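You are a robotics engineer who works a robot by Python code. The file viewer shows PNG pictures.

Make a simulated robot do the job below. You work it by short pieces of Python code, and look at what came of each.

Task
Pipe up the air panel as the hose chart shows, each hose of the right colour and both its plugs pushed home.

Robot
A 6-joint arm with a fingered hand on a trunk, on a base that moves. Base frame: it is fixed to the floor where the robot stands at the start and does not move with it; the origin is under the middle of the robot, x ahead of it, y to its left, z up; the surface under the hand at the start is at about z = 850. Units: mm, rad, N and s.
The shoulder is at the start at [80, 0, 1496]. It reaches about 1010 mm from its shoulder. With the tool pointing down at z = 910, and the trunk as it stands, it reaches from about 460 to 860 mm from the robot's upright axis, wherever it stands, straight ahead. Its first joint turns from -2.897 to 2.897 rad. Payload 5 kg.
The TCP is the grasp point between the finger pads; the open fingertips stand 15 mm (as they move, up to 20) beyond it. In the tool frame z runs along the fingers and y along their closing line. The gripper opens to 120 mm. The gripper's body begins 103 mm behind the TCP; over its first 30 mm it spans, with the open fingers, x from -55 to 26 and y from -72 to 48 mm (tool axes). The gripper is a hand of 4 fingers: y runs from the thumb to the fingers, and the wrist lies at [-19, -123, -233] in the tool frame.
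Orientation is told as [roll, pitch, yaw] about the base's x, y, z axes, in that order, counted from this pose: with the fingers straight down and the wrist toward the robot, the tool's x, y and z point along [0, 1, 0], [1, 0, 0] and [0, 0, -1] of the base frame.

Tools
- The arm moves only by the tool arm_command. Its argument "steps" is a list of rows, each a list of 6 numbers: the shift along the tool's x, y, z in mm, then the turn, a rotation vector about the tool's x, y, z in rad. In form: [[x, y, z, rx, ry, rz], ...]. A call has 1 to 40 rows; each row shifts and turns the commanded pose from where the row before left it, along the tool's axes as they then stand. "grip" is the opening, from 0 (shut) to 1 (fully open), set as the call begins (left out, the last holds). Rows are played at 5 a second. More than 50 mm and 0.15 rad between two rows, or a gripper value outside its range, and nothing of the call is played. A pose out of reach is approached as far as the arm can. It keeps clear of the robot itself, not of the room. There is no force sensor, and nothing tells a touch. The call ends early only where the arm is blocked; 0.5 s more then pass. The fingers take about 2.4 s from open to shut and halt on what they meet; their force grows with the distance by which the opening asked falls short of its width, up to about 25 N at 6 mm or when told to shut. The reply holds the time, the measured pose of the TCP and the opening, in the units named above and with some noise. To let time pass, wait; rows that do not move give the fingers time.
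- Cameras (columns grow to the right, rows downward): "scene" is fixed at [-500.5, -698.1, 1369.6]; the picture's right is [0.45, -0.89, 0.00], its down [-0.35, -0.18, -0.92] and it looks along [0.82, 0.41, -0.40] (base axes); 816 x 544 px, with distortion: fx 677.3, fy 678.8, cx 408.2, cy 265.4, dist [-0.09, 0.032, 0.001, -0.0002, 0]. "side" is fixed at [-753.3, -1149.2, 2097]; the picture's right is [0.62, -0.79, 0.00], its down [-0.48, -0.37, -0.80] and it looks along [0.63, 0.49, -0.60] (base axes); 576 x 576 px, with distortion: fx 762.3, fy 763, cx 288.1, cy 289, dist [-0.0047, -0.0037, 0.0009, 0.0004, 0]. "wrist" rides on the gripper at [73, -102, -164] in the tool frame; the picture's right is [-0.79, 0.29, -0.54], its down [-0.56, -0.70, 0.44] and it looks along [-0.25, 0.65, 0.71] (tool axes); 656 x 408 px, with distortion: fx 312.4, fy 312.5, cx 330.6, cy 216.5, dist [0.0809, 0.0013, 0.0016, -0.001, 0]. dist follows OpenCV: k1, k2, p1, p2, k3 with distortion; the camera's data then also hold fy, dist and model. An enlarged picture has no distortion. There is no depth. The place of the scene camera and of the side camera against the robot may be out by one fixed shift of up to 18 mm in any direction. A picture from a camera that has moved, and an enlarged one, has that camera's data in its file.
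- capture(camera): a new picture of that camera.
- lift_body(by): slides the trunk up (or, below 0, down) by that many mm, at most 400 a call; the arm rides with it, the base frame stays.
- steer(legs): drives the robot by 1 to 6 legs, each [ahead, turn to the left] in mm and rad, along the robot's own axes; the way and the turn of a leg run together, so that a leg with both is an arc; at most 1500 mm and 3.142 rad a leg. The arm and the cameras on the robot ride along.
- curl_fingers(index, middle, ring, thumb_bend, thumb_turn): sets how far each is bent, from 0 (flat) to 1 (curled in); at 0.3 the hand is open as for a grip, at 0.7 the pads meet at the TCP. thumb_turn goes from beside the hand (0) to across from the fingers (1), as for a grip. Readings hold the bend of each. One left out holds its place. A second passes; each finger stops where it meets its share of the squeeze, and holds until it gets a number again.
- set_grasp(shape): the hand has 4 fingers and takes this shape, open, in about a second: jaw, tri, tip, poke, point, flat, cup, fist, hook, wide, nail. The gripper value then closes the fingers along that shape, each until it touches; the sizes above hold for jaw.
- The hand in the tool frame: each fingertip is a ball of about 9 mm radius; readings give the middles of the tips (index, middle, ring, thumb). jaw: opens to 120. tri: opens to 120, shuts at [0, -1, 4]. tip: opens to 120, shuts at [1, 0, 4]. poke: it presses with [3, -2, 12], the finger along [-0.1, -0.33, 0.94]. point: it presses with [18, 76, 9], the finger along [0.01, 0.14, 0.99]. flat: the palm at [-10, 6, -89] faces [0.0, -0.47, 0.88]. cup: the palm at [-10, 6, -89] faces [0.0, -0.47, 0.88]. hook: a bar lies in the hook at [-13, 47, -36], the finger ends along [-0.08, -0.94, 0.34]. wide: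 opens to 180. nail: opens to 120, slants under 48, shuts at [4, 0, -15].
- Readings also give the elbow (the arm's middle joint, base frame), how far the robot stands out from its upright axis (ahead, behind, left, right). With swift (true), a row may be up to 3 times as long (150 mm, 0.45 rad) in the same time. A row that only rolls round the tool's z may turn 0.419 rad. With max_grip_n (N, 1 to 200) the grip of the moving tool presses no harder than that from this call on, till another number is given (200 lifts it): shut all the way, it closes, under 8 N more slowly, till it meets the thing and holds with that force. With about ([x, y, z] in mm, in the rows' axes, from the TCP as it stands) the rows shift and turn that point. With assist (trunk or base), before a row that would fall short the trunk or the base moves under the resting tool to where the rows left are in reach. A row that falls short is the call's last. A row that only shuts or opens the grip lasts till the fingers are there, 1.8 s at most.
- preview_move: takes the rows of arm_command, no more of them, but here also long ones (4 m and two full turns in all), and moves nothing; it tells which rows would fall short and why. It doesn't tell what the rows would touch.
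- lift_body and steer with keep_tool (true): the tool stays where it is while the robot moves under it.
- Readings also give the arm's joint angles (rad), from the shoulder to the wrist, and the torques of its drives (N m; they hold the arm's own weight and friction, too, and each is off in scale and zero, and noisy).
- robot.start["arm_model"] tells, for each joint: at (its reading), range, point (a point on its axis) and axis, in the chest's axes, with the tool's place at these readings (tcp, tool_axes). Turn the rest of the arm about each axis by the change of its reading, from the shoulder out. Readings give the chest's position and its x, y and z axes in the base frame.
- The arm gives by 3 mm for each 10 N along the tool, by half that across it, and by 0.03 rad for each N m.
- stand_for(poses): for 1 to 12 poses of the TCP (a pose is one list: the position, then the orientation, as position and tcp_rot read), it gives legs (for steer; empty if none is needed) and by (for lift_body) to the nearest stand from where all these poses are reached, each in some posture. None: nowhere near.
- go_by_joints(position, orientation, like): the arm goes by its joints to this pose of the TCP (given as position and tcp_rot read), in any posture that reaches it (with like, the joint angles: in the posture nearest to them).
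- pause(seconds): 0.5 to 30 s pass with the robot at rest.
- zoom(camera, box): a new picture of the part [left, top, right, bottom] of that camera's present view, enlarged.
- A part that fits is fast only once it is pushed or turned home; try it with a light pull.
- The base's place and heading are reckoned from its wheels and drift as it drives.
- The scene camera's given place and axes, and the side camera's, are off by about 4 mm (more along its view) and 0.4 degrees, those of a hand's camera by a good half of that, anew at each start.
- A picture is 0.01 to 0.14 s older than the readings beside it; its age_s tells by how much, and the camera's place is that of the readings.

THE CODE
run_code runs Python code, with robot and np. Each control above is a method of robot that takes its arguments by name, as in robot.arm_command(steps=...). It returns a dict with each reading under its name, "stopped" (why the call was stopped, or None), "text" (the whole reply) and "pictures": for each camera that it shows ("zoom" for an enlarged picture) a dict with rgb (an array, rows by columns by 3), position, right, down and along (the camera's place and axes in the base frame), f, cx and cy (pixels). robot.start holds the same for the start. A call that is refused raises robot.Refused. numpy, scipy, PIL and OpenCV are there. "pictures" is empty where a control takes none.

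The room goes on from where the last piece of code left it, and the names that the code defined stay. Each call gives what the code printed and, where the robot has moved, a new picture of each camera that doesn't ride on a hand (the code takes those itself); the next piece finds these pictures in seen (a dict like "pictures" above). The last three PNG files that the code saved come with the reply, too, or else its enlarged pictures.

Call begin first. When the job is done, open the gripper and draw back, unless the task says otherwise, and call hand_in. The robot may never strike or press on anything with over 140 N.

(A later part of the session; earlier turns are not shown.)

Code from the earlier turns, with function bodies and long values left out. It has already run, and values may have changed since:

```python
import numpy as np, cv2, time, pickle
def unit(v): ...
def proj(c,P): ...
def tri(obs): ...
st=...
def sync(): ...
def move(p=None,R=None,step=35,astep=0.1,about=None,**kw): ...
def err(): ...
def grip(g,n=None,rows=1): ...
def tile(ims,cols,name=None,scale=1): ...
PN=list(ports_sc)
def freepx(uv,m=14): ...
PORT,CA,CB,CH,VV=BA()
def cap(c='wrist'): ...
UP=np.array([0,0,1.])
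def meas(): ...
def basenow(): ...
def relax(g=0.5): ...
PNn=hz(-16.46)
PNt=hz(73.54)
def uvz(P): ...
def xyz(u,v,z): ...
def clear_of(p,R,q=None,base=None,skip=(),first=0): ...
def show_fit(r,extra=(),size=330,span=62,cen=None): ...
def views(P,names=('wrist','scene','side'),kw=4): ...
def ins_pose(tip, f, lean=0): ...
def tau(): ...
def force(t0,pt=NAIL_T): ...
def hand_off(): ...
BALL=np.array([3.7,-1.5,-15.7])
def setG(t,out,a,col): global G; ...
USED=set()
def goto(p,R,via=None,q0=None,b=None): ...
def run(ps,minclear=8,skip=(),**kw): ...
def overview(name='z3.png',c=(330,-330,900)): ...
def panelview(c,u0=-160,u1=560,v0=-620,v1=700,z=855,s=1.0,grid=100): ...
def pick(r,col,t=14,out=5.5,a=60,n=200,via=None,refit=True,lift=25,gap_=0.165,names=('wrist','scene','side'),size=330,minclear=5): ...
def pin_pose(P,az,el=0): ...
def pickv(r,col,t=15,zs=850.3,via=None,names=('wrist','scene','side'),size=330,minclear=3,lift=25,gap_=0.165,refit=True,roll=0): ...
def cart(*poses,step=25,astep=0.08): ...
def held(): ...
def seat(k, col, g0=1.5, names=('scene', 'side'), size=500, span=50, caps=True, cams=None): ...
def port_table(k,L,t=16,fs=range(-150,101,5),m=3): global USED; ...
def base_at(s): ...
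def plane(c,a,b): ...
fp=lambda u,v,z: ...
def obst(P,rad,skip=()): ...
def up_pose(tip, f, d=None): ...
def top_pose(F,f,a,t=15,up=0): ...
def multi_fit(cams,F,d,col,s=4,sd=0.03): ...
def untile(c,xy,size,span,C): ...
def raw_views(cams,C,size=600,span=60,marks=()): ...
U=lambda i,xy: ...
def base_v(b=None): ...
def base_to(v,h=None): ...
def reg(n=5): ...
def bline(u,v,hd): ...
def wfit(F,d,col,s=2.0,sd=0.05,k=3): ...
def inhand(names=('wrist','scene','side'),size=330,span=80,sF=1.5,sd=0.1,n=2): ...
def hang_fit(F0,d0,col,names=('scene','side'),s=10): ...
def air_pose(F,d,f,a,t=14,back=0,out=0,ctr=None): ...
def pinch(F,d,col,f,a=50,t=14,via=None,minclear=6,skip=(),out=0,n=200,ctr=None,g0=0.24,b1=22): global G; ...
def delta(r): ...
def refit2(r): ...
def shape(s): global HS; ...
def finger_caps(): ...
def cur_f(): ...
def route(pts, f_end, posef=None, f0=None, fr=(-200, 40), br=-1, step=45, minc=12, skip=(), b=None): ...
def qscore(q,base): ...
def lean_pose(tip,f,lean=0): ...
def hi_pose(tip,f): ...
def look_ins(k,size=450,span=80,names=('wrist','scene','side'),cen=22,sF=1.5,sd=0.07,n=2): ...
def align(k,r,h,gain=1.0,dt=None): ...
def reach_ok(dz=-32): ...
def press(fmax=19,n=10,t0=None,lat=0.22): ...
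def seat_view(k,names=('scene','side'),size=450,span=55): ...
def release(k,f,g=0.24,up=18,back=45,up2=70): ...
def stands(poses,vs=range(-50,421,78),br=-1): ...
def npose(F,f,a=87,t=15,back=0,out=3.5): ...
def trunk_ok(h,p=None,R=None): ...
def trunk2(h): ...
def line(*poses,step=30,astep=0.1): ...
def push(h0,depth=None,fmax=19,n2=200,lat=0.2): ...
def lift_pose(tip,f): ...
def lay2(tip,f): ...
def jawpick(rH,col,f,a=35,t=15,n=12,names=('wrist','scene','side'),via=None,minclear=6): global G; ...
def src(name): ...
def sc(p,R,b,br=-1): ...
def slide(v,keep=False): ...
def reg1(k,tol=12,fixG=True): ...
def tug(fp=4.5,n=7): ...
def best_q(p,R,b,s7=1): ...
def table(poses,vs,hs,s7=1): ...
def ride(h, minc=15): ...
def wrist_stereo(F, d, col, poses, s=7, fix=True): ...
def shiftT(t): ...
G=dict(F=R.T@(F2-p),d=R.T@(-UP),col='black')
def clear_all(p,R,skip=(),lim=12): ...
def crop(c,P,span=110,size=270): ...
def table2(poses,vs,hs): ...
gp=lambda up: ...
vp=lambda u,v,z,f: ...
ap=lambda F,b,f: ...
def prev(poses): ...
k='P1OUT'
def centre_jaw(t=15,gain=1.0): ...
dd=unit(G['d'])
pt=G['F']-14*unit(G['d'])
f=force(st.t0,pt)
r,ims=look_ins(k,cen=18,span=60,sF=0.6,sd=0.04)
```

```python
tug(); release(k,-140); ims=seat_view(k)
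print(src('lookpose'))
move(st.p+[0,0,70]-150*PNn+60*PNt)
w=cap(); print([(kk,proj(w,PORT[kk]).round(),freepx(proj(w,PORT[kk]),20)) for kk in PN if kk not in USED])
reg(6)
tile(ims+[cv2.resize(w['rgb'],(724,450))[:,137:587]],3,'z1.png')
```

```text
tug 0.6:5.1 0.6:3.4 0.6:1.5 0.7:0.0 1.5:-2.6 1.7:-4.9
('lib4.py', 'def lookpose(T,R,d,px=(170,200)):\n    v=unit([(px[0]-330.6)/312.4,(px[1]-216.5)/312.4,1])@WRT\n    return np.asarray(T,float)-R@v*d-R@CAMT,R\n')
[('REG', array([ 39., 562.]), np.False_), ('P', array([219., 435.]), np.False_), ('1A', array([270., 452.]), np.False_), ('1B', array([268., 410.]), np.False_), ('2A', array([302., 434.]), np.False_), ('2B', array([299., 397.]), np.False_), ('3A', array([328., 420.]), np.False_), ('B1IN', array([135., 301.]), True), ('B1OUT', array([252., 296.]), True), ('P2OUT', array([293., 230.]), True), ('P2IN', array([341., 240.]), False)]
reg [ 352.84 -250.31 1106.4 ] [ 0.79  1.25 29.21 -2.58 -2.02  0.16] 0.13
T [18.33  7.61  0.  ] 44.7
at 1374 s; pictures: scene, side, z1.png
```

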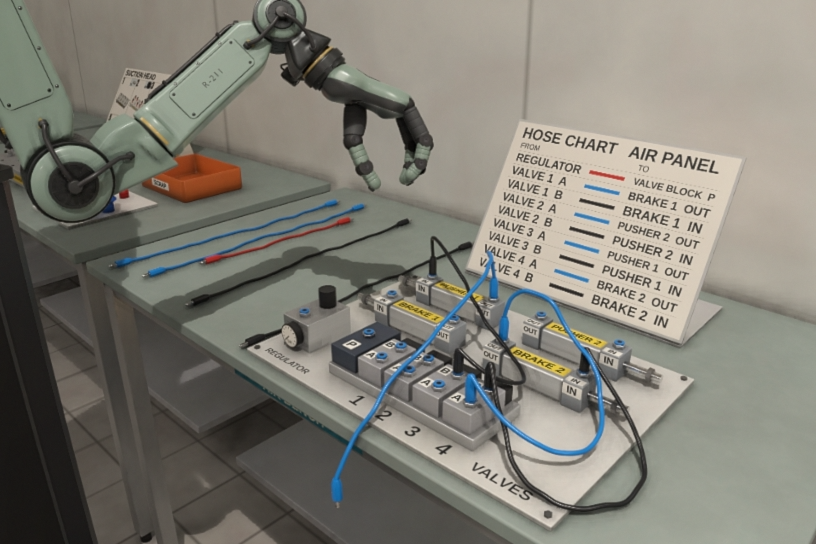

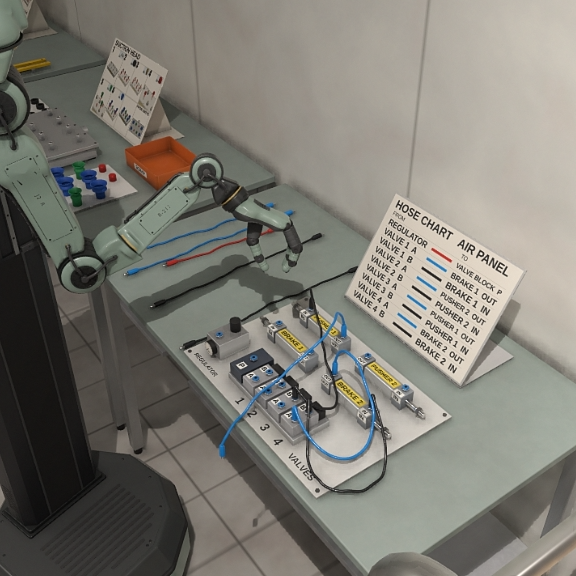

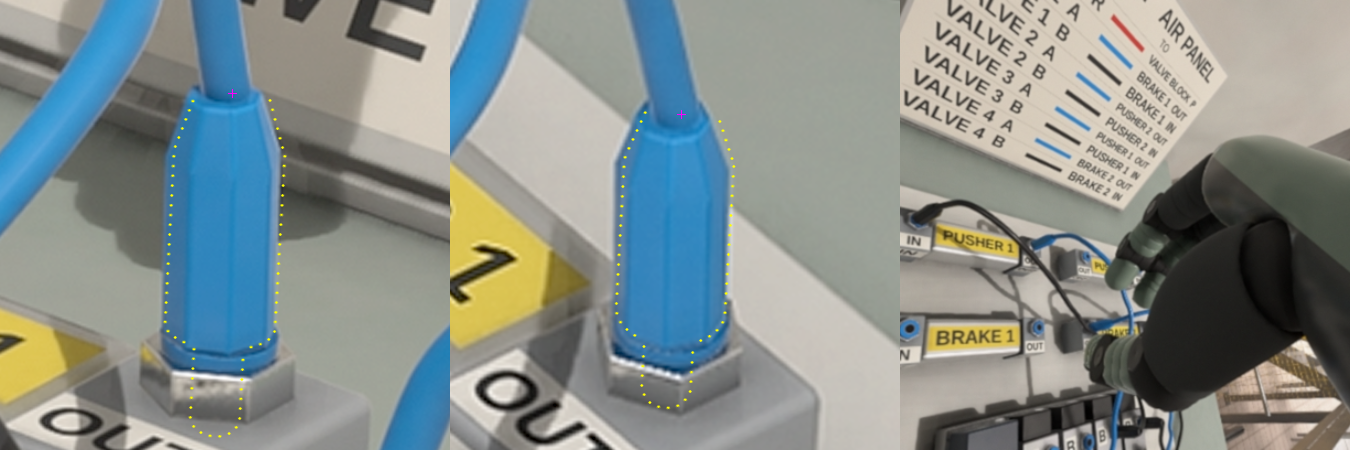

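```python
a,b=cap('scene'),cap('side')
P,res=tri([(a,np.array([337.,499.])),(b,np.array([222.,456.]))]); print(uvz(P),res)
rH=hang_fit(P,-UP,'blue',s=6); ims=show_fit(rH,size=400,span=90); F=rH['F']
shape('nail'); grip(0.22,rows=1); setG(15,2.8,86,'blue'); k='3A'
for f in (-50,-60,-70,-80): print(f,clear_of(*npose(F,f,86,15,0)),clear_all(*ins_pose(PORT[k]+[0,0,-14],f),skip=(k,)))
hs=range(1046,1300,35)
table([npose(F,-70,86,15,bk) for bk in (0,90)],range(480,701,40),hs,-1)
table([ins_pose(PORT[k]+[0,0,h],-72) for h in (-20,40)],range(440,701,40),hs,-1)
tile(ims,2,'z1.png')
```

```text
[-122.39  -39.77  772.58] [0.75 0.75]
[  65.81 -321.06  768.34] [-117.84  -34.07  768.34] [-0.02 -0.03 -1.  ] [(141, 149), (122, 127)]
-50 (7.6, 'table', 2) [('box1', 2, 11.9), ('2A', 4, 5.8)]
-60 (2.0, 'table', 2) [('box1', 7, 9.2), ('2A', 4, 8.0)]
-70 (-4.7, 'table', 4) [('box1', 7, 9.1), ('1A', 7, 5.2), ('2B', 4, 6.2), ('3B', 21, 9.8)]
-80 (-14.4, 'table', 4) [('box1', 7, 9.1), ('1A', 7, 3.1), ('2B', 4, 4.8), ('3B', 21, 5.1)]
        1046   1081   1116   1151   1186   1221   1256   1291
480     0.12   0.10   0.03  -0.02  -0.05  -0.07  -0.08  -9.00
520     0.21   0.28   0.21   0.16   0.12   0.04  -0.07  -9.00
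560     0.31   0.38   0.34   0.24   0.13   0.03  -0.09  -9.00
600     0.42   0.41   0.31   0.21   0.11  -0.00  -0.12  -9.00
640     0.46   0.37   0.27   0.17   0.06  -0.05  -0.17  -9.00
680     0.40   0.31   0.21   0.11   0.00  -0.11  -9.00  -9.00
        1046   1081   1116   1151   1186   1221   1256   1291
440     0.22   0.23   0.25   0.28   0.32   0.37   0.43   0.34
480     0.35   0.36   0.38   0.41   0.45   0.50   0.43   0.31
520     0.47   0.50   0.52   0.54   0.58   0.49   0.39   0.28
560     0.51   0.54   0.57   0.60   0.54   0.44   0.34   0.23
600     0.54   0.57   0.59   0.57   0.47   0.38   0.27   0.16
640     0.57   0.59   0.57   0.49   0.39   0.29   0.18   0.07
680     0.60   0.55   0.47   0.38   0.29   0.18   0.07  -0.07
at 1378 s; pictures: scene, side, z1.png
```

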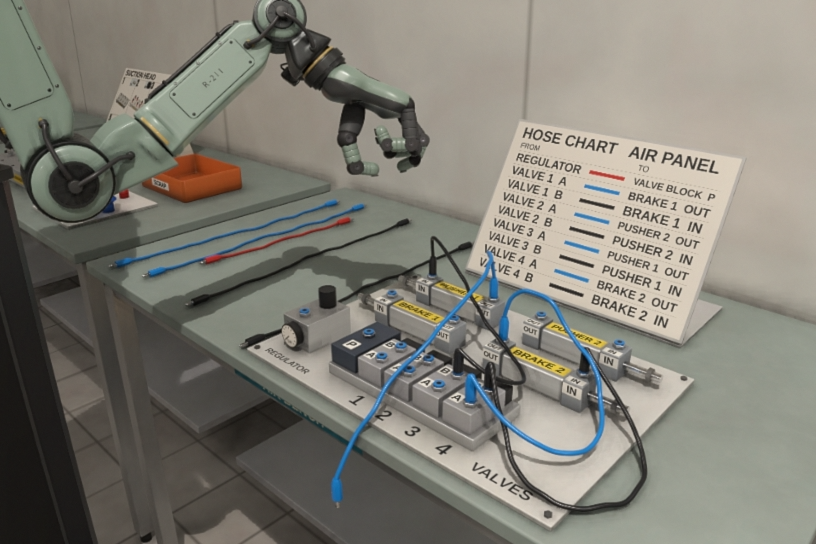

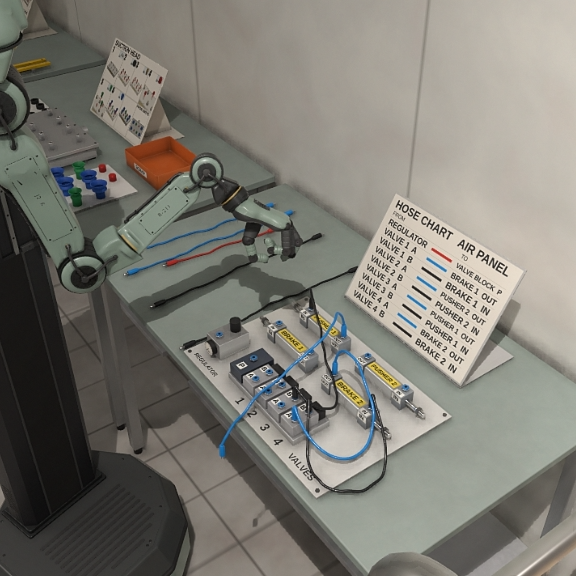

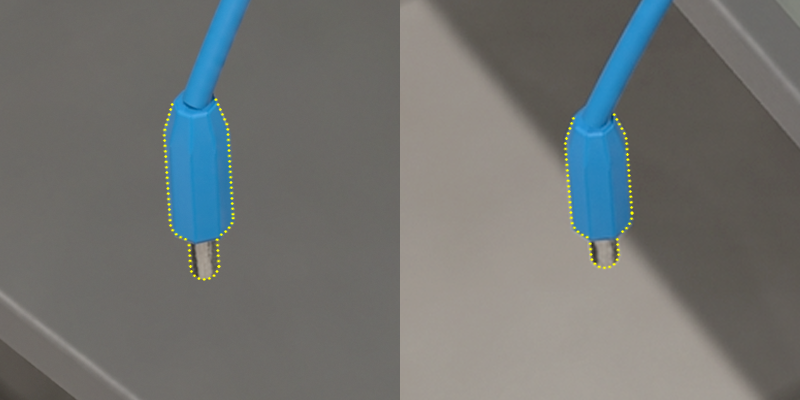

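```python
for f in (-25,-35,-45):
    print(f,clear_all(*npose(F,f,86,15,0),lim=25))
    table([npose(F,f,86,15,bk) for bk in (0,70)],range(440,641,40),range(1046,1160,35),-1)
```

```text
-25 [('table', 0, 20.8)]
        1046   1081   1116   1151
440    -0.16  -0.19  -0.21  -0.23
480    -0.15  -0.17  -0.19  -0.20
520    -0.14  -0.16  -0.17  -0.18
560    -0.13  -0.14  -0.15  -0.16
600    -0.12  -0.13  -0.13  -9.00
640    -0.11  -9.00  -9.00  -9.00
-35 [('table', 2, 16.7), ('box5', 2, 24.7)]
        1046   1081   1116   1151
440    -0.04  -0.06  -0.08  -0.09
480    -0.01  -0.03  -0.05  -0.06
520     0.00  -0.01  -0.02  -0.03
560     0.02   0.01   0.00  -0.00
600     0.03   0.03   0.02  -0.07
640     0.05   0.02  -0.08  -9.00
-45 [('table', 2, 10.6), ('box5', 2, 18.6)]
        1046   1081   1116   1151
440     0.09   0.07   0.06   0.05
480     0.12   0.11   0.10   0.09
520     0.15   0.14   0.13   0.13
560     0.17   0.17   0.16   0.09
600     0.19   0.19   0.13   0.03
640     0.21   0.14   0.05  -0.06
at 1378 s; pictures: none, as the robot has not moved
```

```python
fN=-46; aN=86
slide(600); sync()
H=1072; dz=basenow()[3]-H
tgt=npose(F+[0,0,dz]-15*PNn,fN,aN,15,80)
run(goto(*tgt)); ride(H)
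rH2=hang_fit(F,-UP,'blue',s=3); F=rH2['F']
t,ims=wrist_stereo(F,-UP,'blue',[None,npose(F-40*PNn-50*PNt,fN-15,aN,15,30),npose(F-5*PNn,fN,aN,15,42)])
tile(ims,3,'z1.png')
```

```text
[-43.6, 363.3, -1.63] None 
{'ok': True, 'n': 30, 'q': array([ 0.39,  0.4 ,  0.  ,  1.63,  1.63, -1.81, -2.64]), 'jump': 0.11, 'clear': (132.9, 'box4', 0, 8), 'score': 0.16}
ride clear (93.6, 'table', 2)
[  65.43 -321.47  768.91] [-118.09  -34.58  768.91] [-0.03 -0.03 -1.  ] [(136, 149), (118, 126)]
{'ok': True, 'n': 3, 'q': array([ 0.32,  0.4 ,  0.  ,  1.62,  1.49, -1.52, -2.65]), 'jump': 0.1, 'clear': (63.0, 'table', 2, 2), 'score': 0.26}
{'ok': True, 'n': 3, 'q': array([ 0.3 ,  0.43,  0.  ,  1.56,  1.59, -1.74, -2.68]), 'jump': 0.07, 'clear': (51.7, 'table', 2, 2), 'score': 0.24}
drift [-0.8   0.77  2.23] res [1.7  0.47 1.22] [(160, 173), (99, 120), (148, 158)]
at 1397 s; pictures: scene, side, z1.png
```

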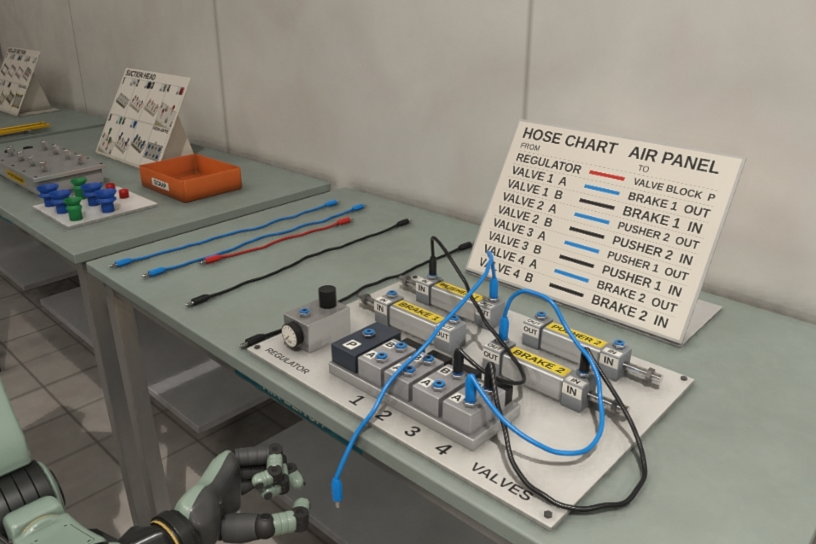

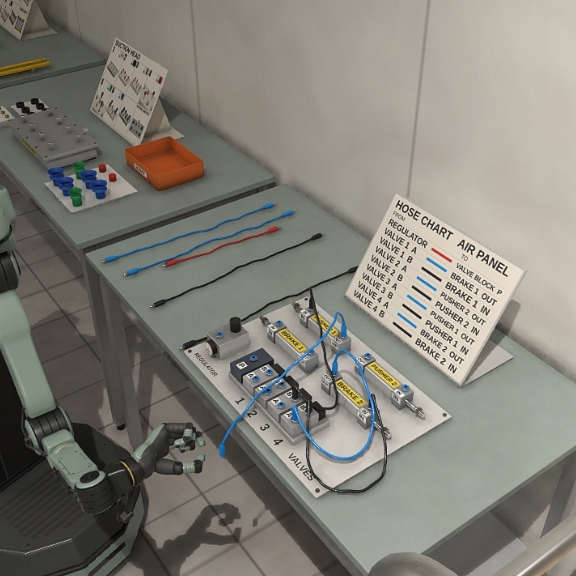

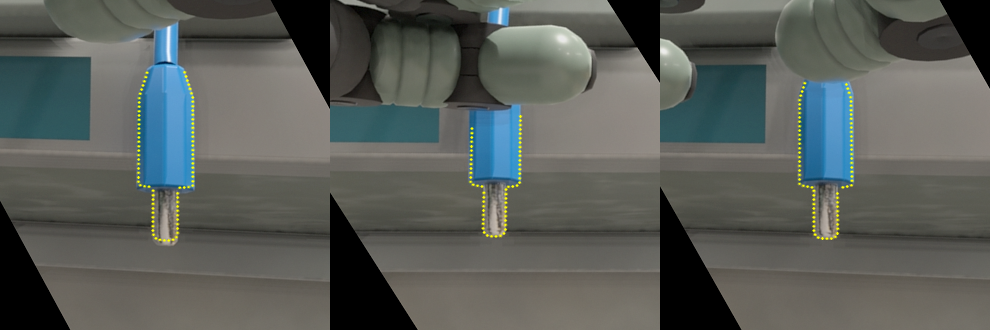

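```python
print(src('draw_tips')); print(src('hand_off'))
shiftT(t*0.7); F2=F-[0,0,t[2]*0.7]
relax(0.6); move(*npose(F2,fN,aN,15,15),step=12); move(*npose(F2,fN,aN,15,0),step=6)
p,R=meas(); G=dict(F=R.T@(F2-p),d=R.T@(-UP),col='blue'); print('expect',G['F'])
ims=inhand(sd=0.04,size=450); print(st.r['fingertips']); dd=unit(G['d']); print('centre',G['F']-15*dd)
tips=[p+R@np.array(x) for x in st.r['fingertips']]
tile(show_fit(G['r'],[tips[0],tips[3]],size=450,span=80),3,'z1.png')
```

```text
('libA.py', "def draw_tips(ims,r,size=330,span=62):\n    p,R=meas(); ft=np.array(st.r['fingertips'])\n    for im,c in zip(ims,r['cams']):\n        C=r['F']-5*r['d']; k=c['f']/np.linalg.norm(C-c['position']); s=size/(span*k); u0=proj(c,C); a=0\n        if c['cam']=='wrist': e=proj(c,C+UP)-u0; a=np.arctan2(e[0],-e[1])\n        A=s*np.array([[np.cos(a),np.sin(a)],[-np.sin(a),np.cos(a)]])\n        for j in (0,3):\n            P=p+R@ft[j]; u=A@(proj(c,P)-u0)+size/2; rr=9*s*c['f']/((P-c['position'])@c['along'])\n            cv2.circle(im,(int(u[0]*16),int(u[1]*16)),int(rr*16),(255,0,255),1,cv2.LINE_AA,4)\n    return ims\n")
('libC.py', "def hand_off():\n    # plug axis against the line between the ball centres: along the plug, and outward\n    d=unit(G['d']); e=G['F']-np.array([3.7,G['F'][1],-15.7]); n=unit(np.array([-d[2],0,d[0]]))\n    return dict(t=round(float(e@d),1),out=round(float(e@n),1),a=round(float(np.degrees(np.arctan2(d[0],d[2]))),1),yaw=round(float(np.degrees(np.arcsin(d[1]))),1))\n")
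expect [ 18.8   -2.3  -10.44]
G [ 16.21  -1.94 -10.58] a 85.8 yaw 1.5 [(129, 138), (70, 74), (67, 75)] w 26.8
[[4.5, 21.9, -15.1], [-12.7, -3.9, -56.0], [-33.2, -7.6, -65.0], [2.4, -22.6, -16.5]]
centre [  1.25  -2.32 -11.68]
at 1399 s; pictures: scene, side, z1.png
```

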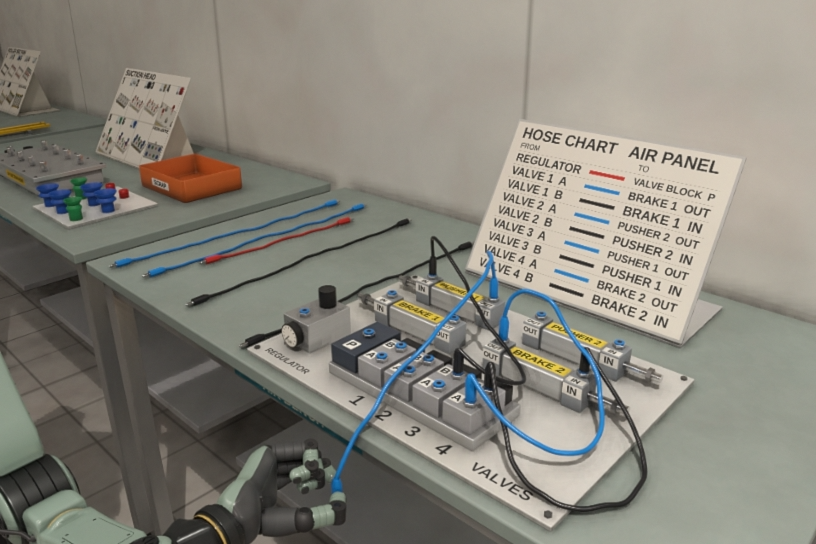

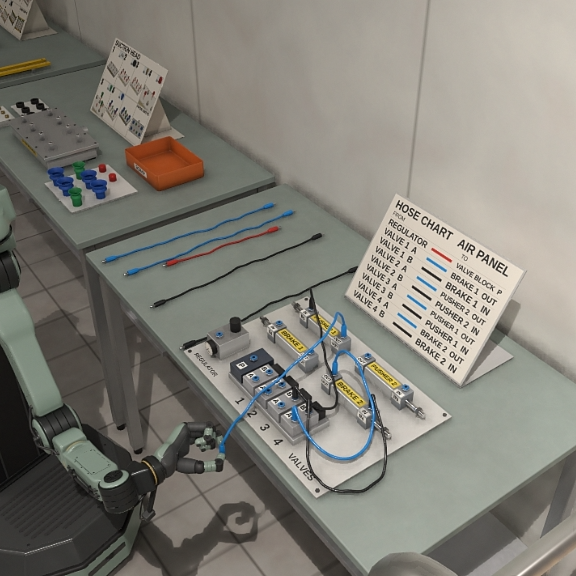

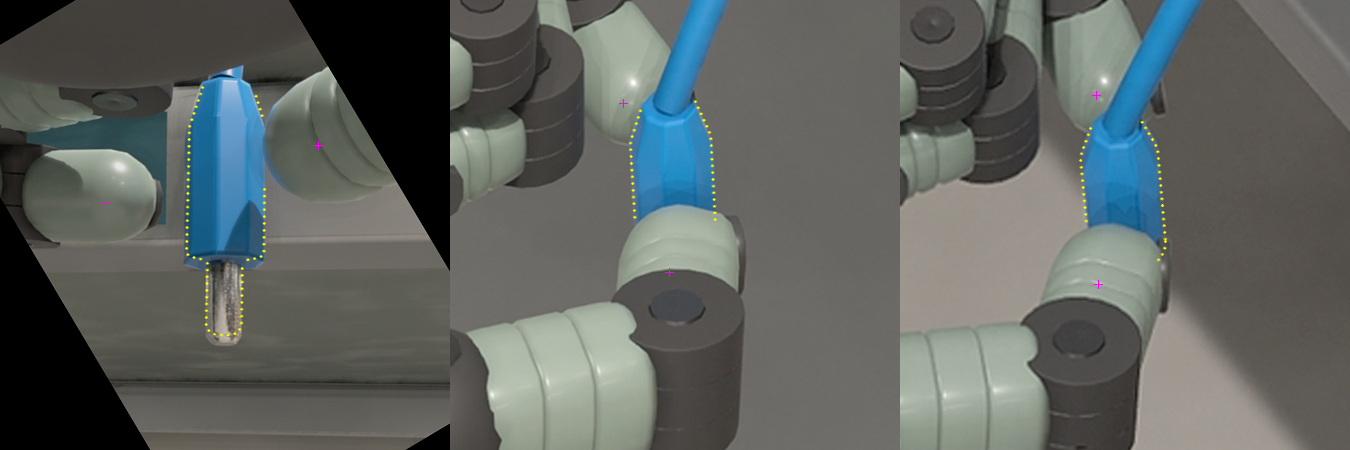

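```python
sh=np.array([0,-2.0,-1.2]); move(st.p+st.R@sh); G['F']=np.array([18.5,-2.5,-11.5])
grip(0,n=5,rows=10); print(st.r['gripper_width']); grip(0,n=15,rows=4); print(st.r['gripper_width'],st.r['fingertips'])
move(st.p-8*PNn+[0,0,8]); ims=inhand(names=('wrist',),sF=1.0); print(hand_off()); ims+=raw_views(views(st.p+st.R@BALL,('scene','side')),st.p+st.R@BALL,size=330,span=80); tile(ims,3,'z1.png')
```

```text
7.1
5.7 [[6.9, 9.6, -14.1], [-11.5, -2.6, -69.6], [-32.6, -5.2, -77.0], [3.1, -16.5, -17.0]]
G [ 20.34  -3.79 -11.24] a 83.5 yaw -7.7 [(108, 122)] w 5.6
{'t': 16.9, 'out': 2.6, 'a': 83.5, 'yaw': -7.7}
at 1404 s; pictures: scene, side, z1.png
```

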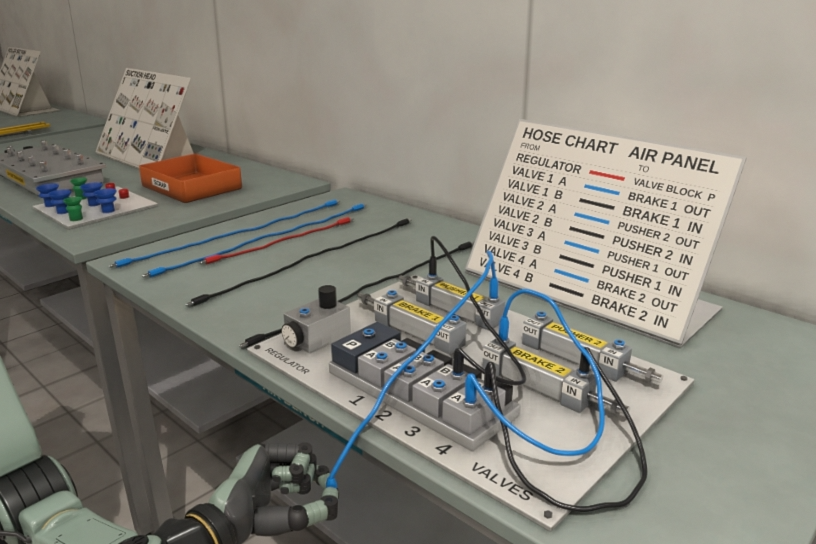

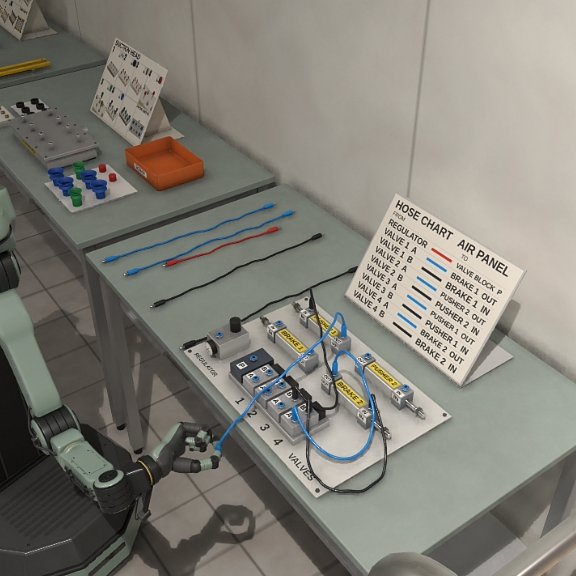

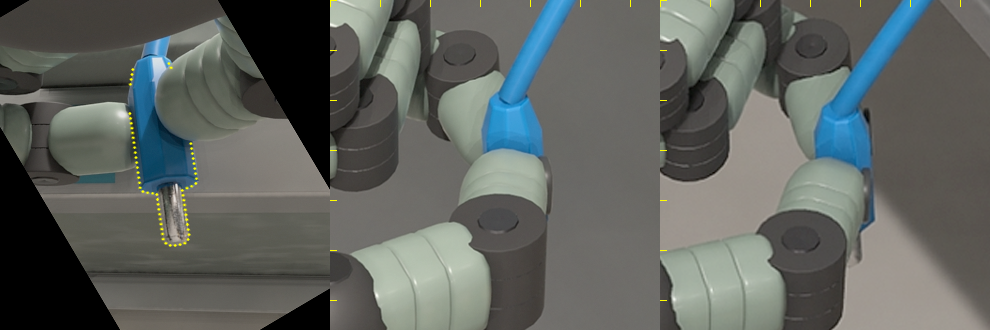

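```python
move(st.p-8*PNn+[0,0,30]); ride(1255,10)
run(cart(ins_pose(xyz(-110,-30,1000),-68)))
slide(520); sync()
run(cart(ins_pose(xyz(-50,-150,1015),-68),ins_pose(xyz(45,-170,1020),-68)))
overview('z2.png',c=xyz(120,-40,930))
run(cart(ins_pose(xyz(30,-130,985),-68),ins_pose(PORT[k]+[0,0,60],-68),ins_pose(PORT[k]+[0,0,35],-68)),5)
trunk2(1190); sync()
r,ims=look_ins(k,cen=30,span=100,sF=2); tile(ims,3,'z1.png')
overview(c=xyz(120,-40,930))
```

```text
ride clear (28.3, 'table', 2)
{'ok': True, 'n': 6, 'q': array([ 0.15,  0.33,  0.  ,  1.92,  1.32, -1.28, -2.25]), 'jump': 0.07, 'clear': (127.5, 'box1', 2, 1), 'score': 0.35}
[-50.2, 284.4, -1.631] None 
{'ok': True, 'n': 7, 'q': array([-0.07,  0.56,  0.  ,  1.59,  1.2 , -1.08, -2.29]), 'jump': 0.06, 'clear': (87.7, '4A', 3, 5), 'score': 0.5}
{'ok': True, 'n': 6, 'q': array([-0.03,  0.3 ,  0.  ,  1.79,  1.25, -1.09, -2.36]), 'jump': 0.07, 'clear': (28.3, '3B', 0, 5), 'score': 0.53}
trunk 1190 (0.61, 143.9)
woff [0. 0. 0.] False tip-port [ 3.19 -1.51 37.43] d [ 0.01  0.04 -1.  ] [(71, 100), (82, 95), (62, 94)] G [19.24 -0.91 -8.33] a 85.4 yaw -6.3 w 5.1
at 1416 s; pictures: scene, side, z2.png, z1.png, z3.png
```

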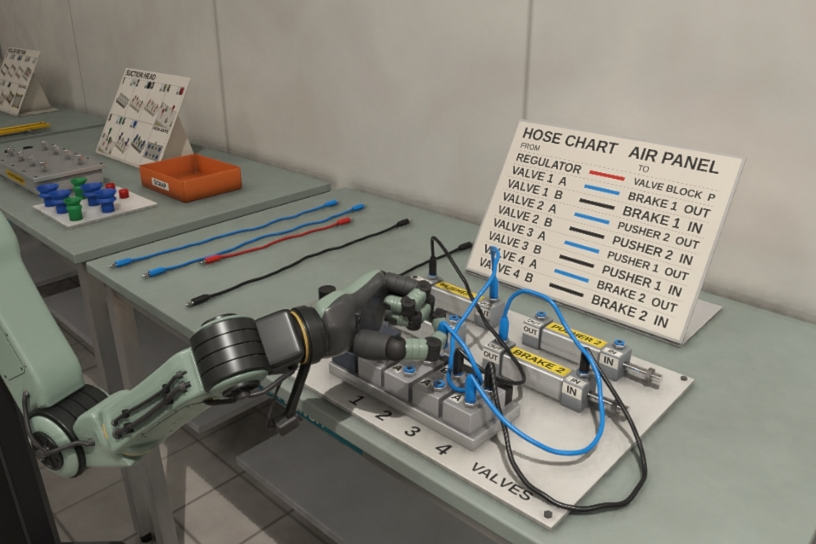

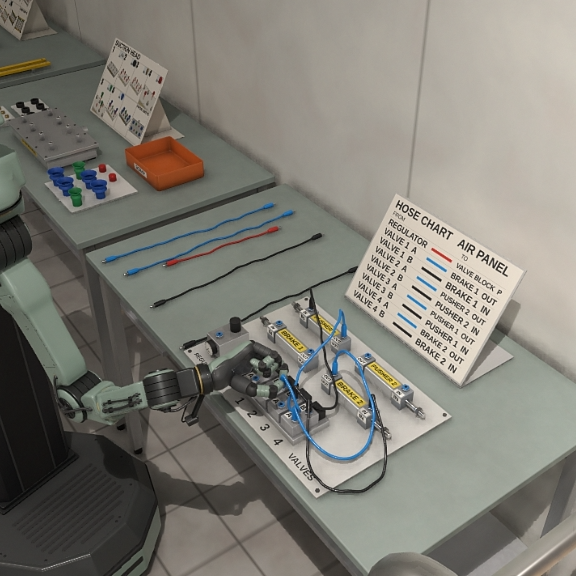

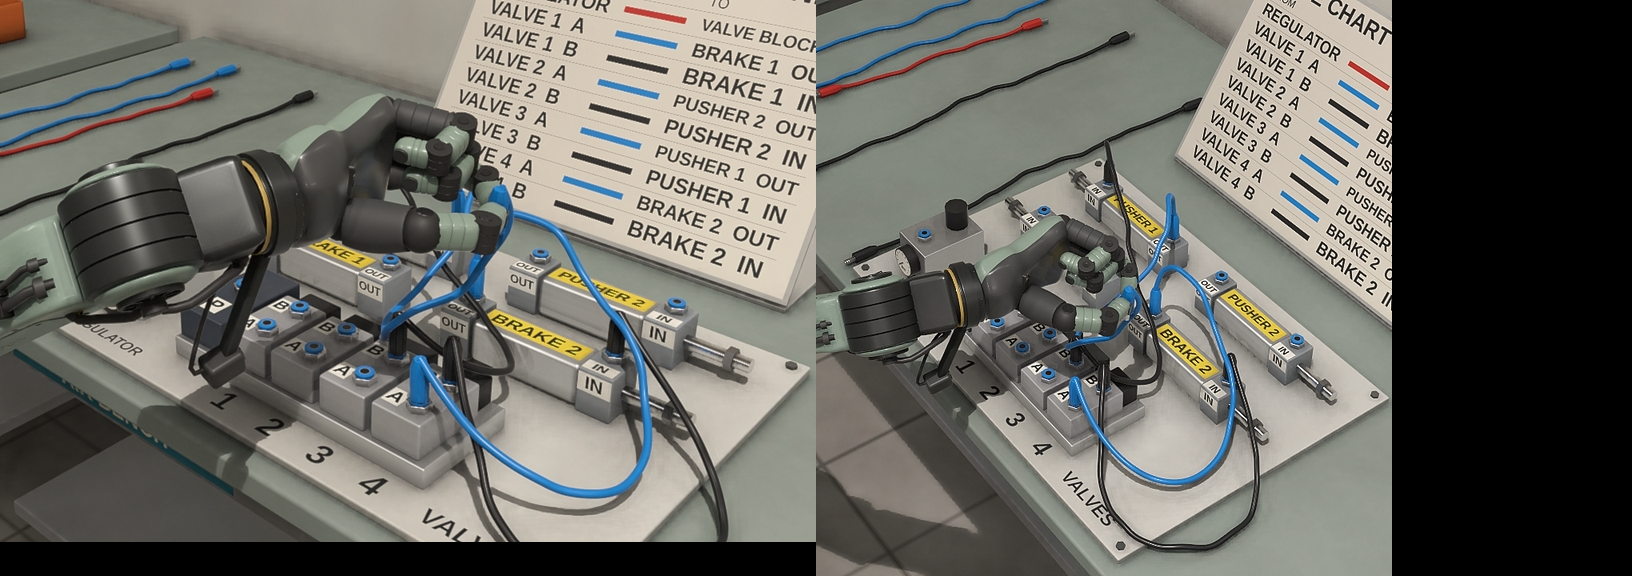

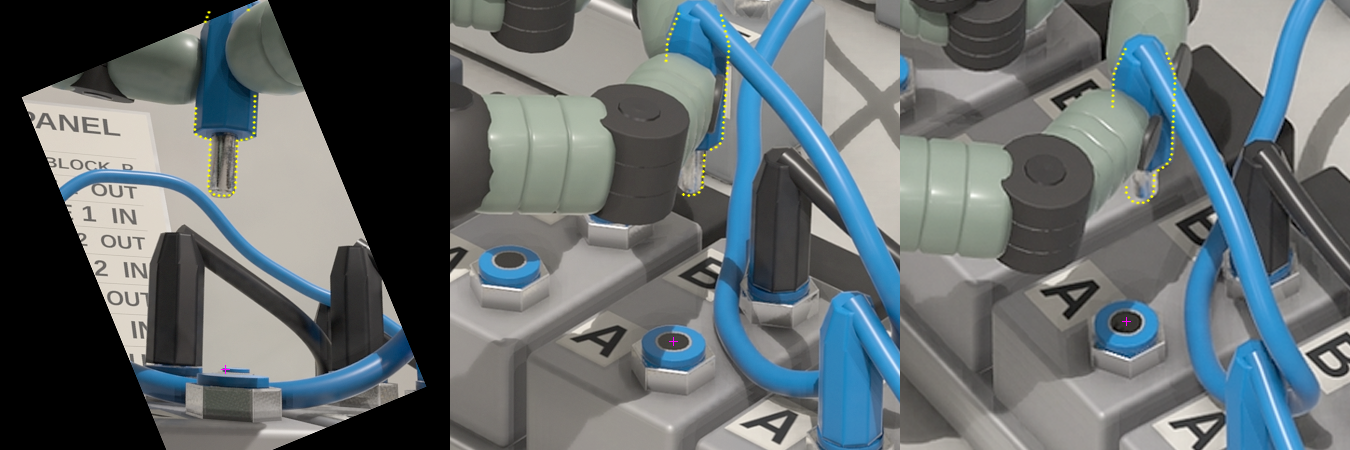

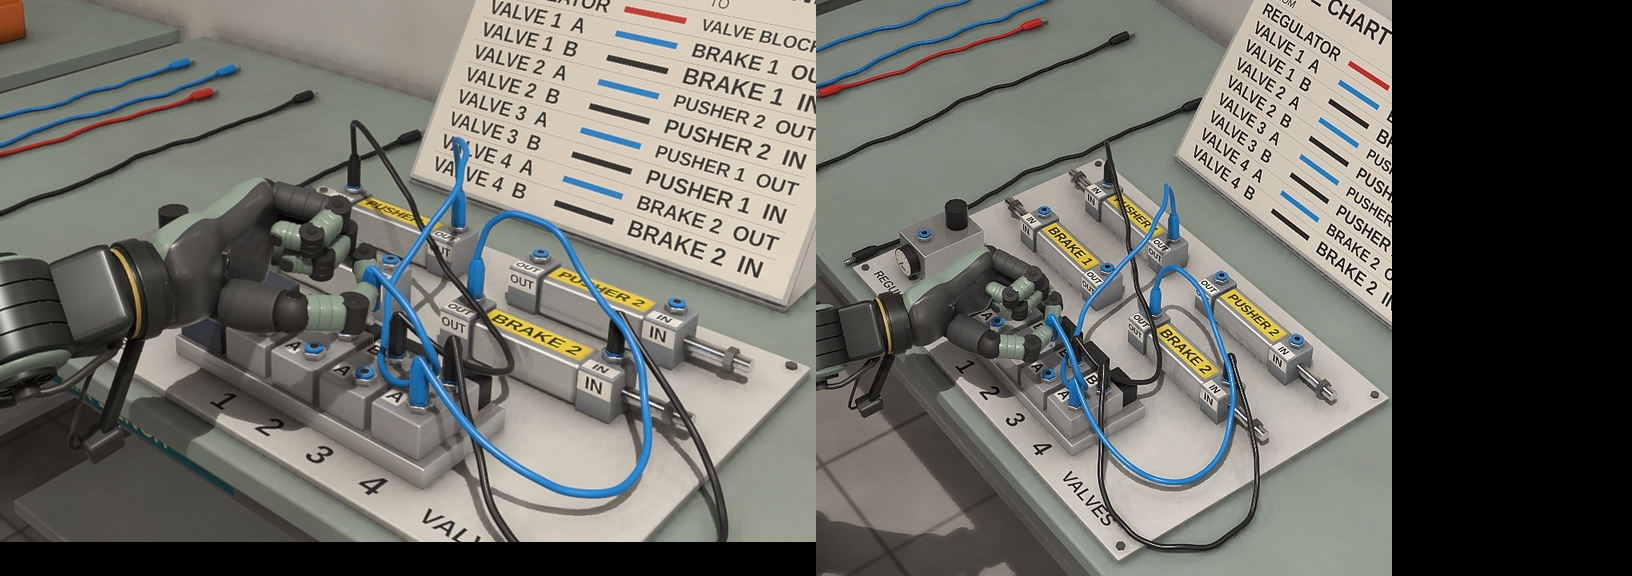

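```python
run(cart(ins_pose(xyz(-10,-100,1010),-68)))
ride(1340); 
run(cart(ins_pose(xyz(-30,-130,1170),-68),ins_pose(xyz(40,-200,1190),-68),ins_pose(xyz(90,-165,1180),-68)))
overview(c=xyz(120,-40,1000))
```

```text
{'ok': True, 'n': 3, 'q': array([-0.01,  0.45,  0.  ,  1.97,  1.15, -1.22, -2.09]), 'jump': 0.03, 'clear': (48.3, '3B', 0, 0), 'score': 0.57}
ride clear (85.6, '3B', 0)
{'ok': True, 'n': 10, 'q': array([-0.15,  0.66,  0.  ,  1.63,  1.08, -1.08, -2.16]), 'jump': 0.07, 'clear': (181.9, 'table', 23, 9), 'score': 0.35}
at 1422 s; pictures: scene, side, z3.png
```

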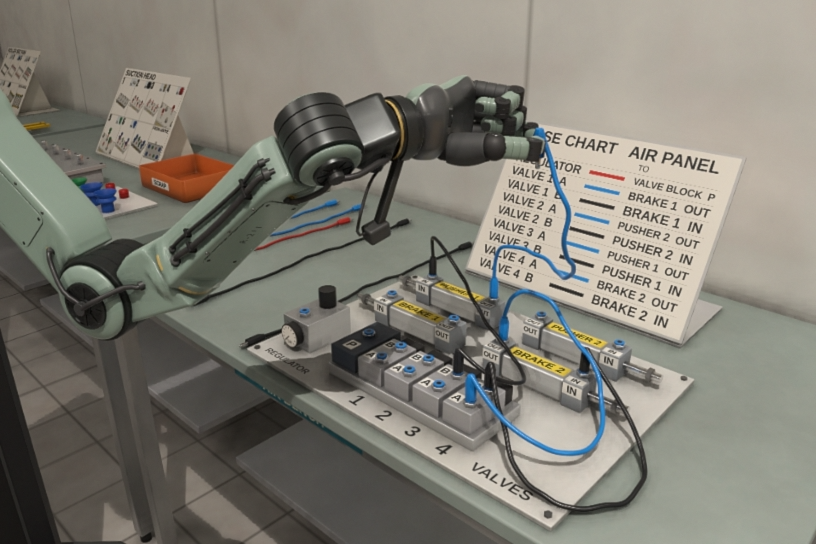

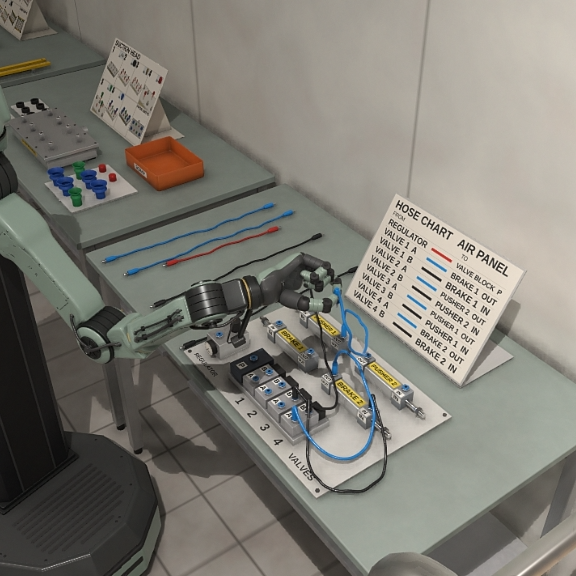

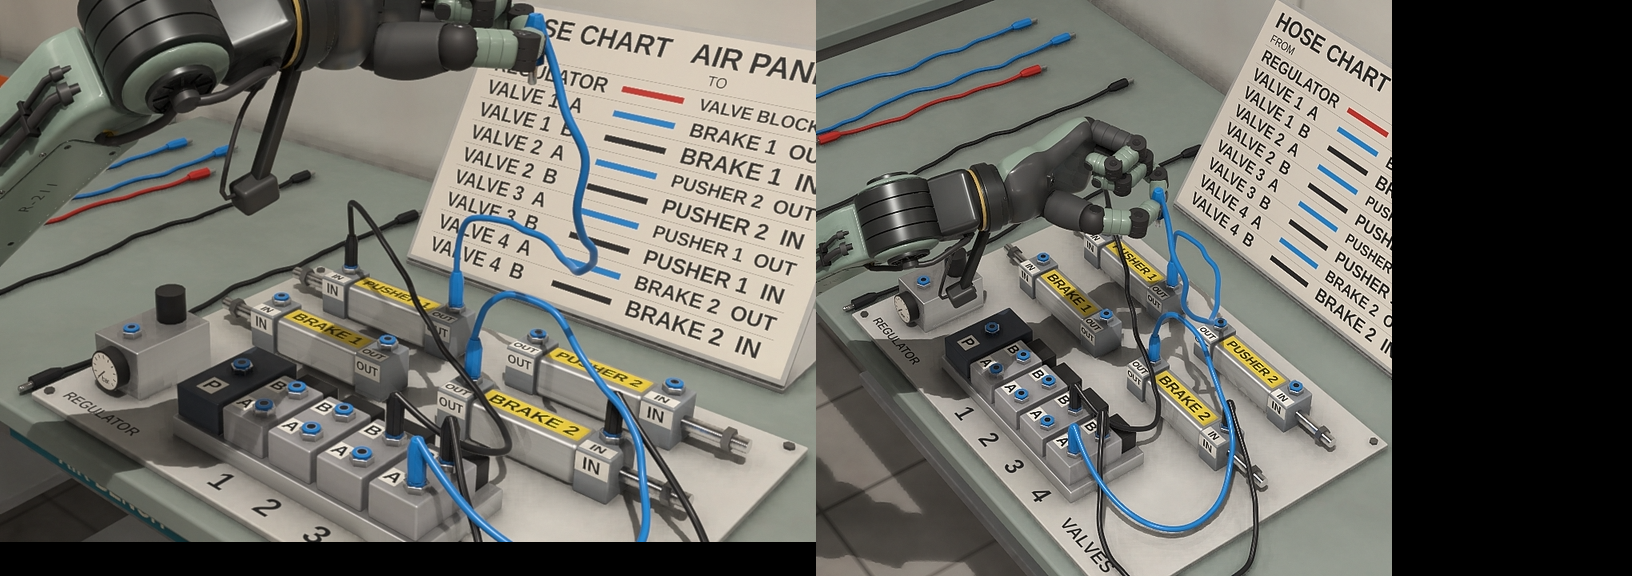

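```python
run(cart(ins_pose(xyz(15,-125,1175),-68),ins_pose(xyz(25,-130,1090),-68),step=15))
robot.pause(seconds=0.5)
overview(c=xyz(120,-40,970))
```

```text
{'ok': True, 'n': 12, 'q': array([-0.06,  0.43,  0.  ,  1.75,  1.21, -1.1 , -2.31]), 'jump': 0.05, 'clear': (155.0, '4A', 3, 11), 'score': 0.38}
at 1425 s; pictures: scene, side, z3.png
```

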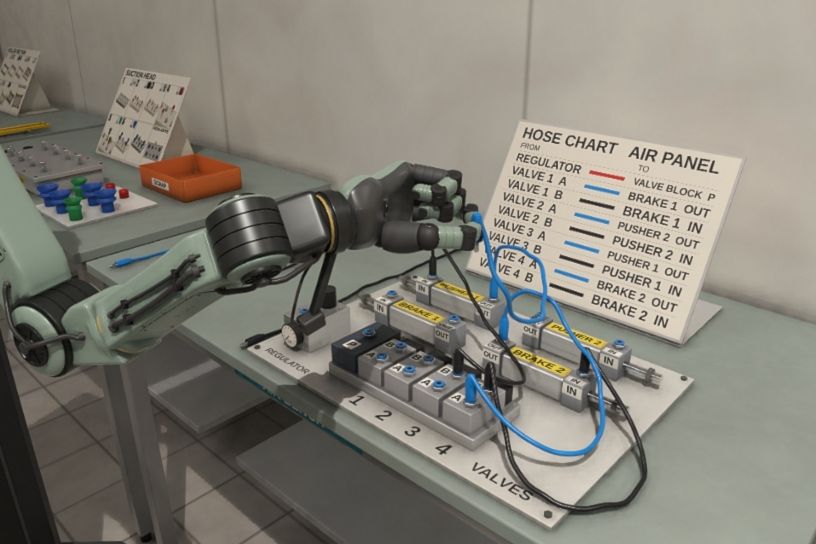

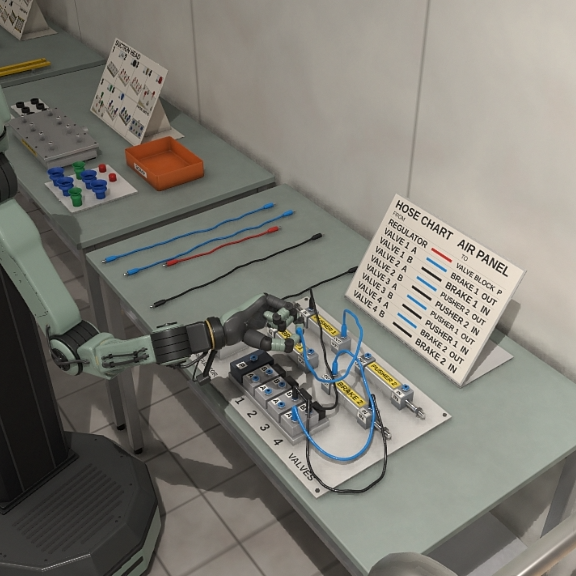

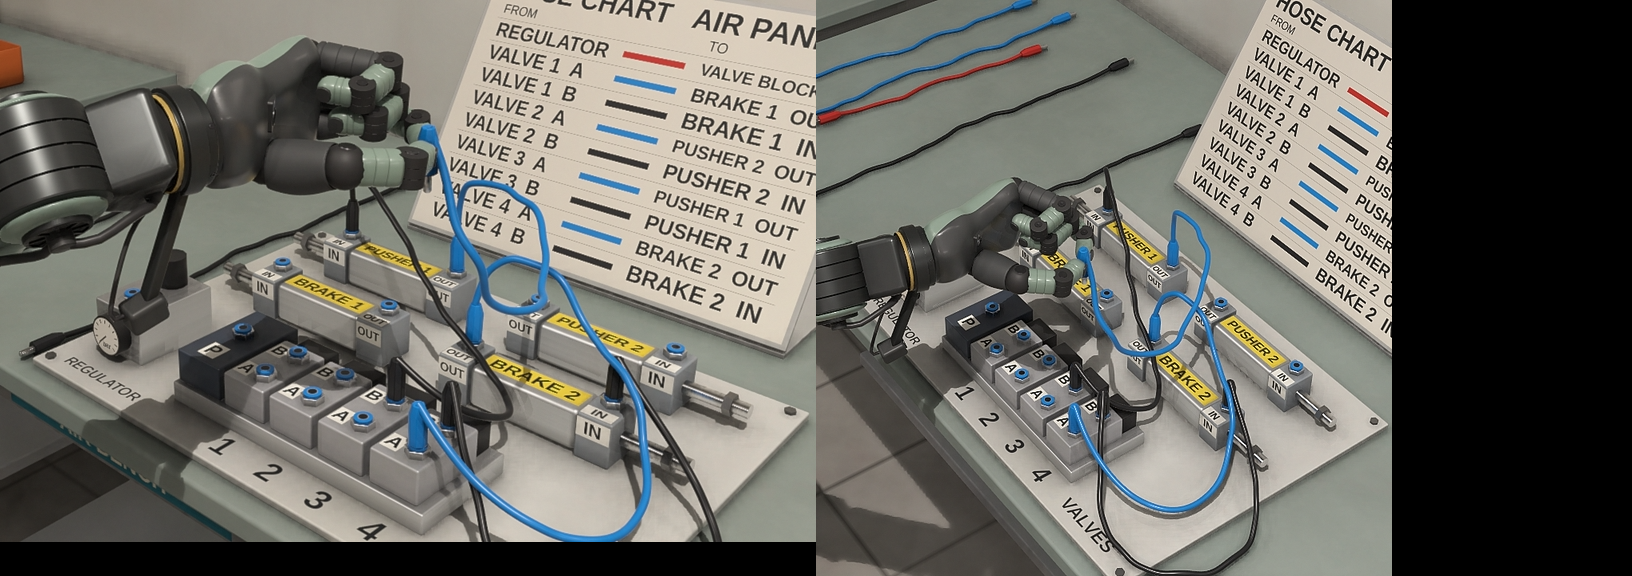

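```python
run(cart(ins_pose(xyz(-40,-80,1150),-68),ins_pose(xyz(-40,10,1140),-68),ins_pose(xyz(40,-20,1090),-68),step=18))
overview('z2.png',c=xyz(120,-40,970))
run(cart(ins_pose(xyz(75,-70,1060),-68),ins_pose(xyz(80,-160,1045),-68),step=15))
overview(c=xyz(120,-40,970))
```

```text
{'ok': True, 'n': 18, 'q': array([-0.18,  0.23,  0.  ,  2.07,  1.06, -1.06, -2.14]), 'jump': 0.06, 'clear': (166.2, '4A', 3, 0), 'score': 0.23}
{'ok': True, 'n': 12, 'q': array([-0.13,  0.49,  0.  ,  1.5 ,  1.26, -0.97, -2.49]), 'jump': 0.05, 'clear': (106.6, '4A', 17, 11), 'score': 0.48}
at 1432 s; pictures: scene, side, z2.png, z3.png
```

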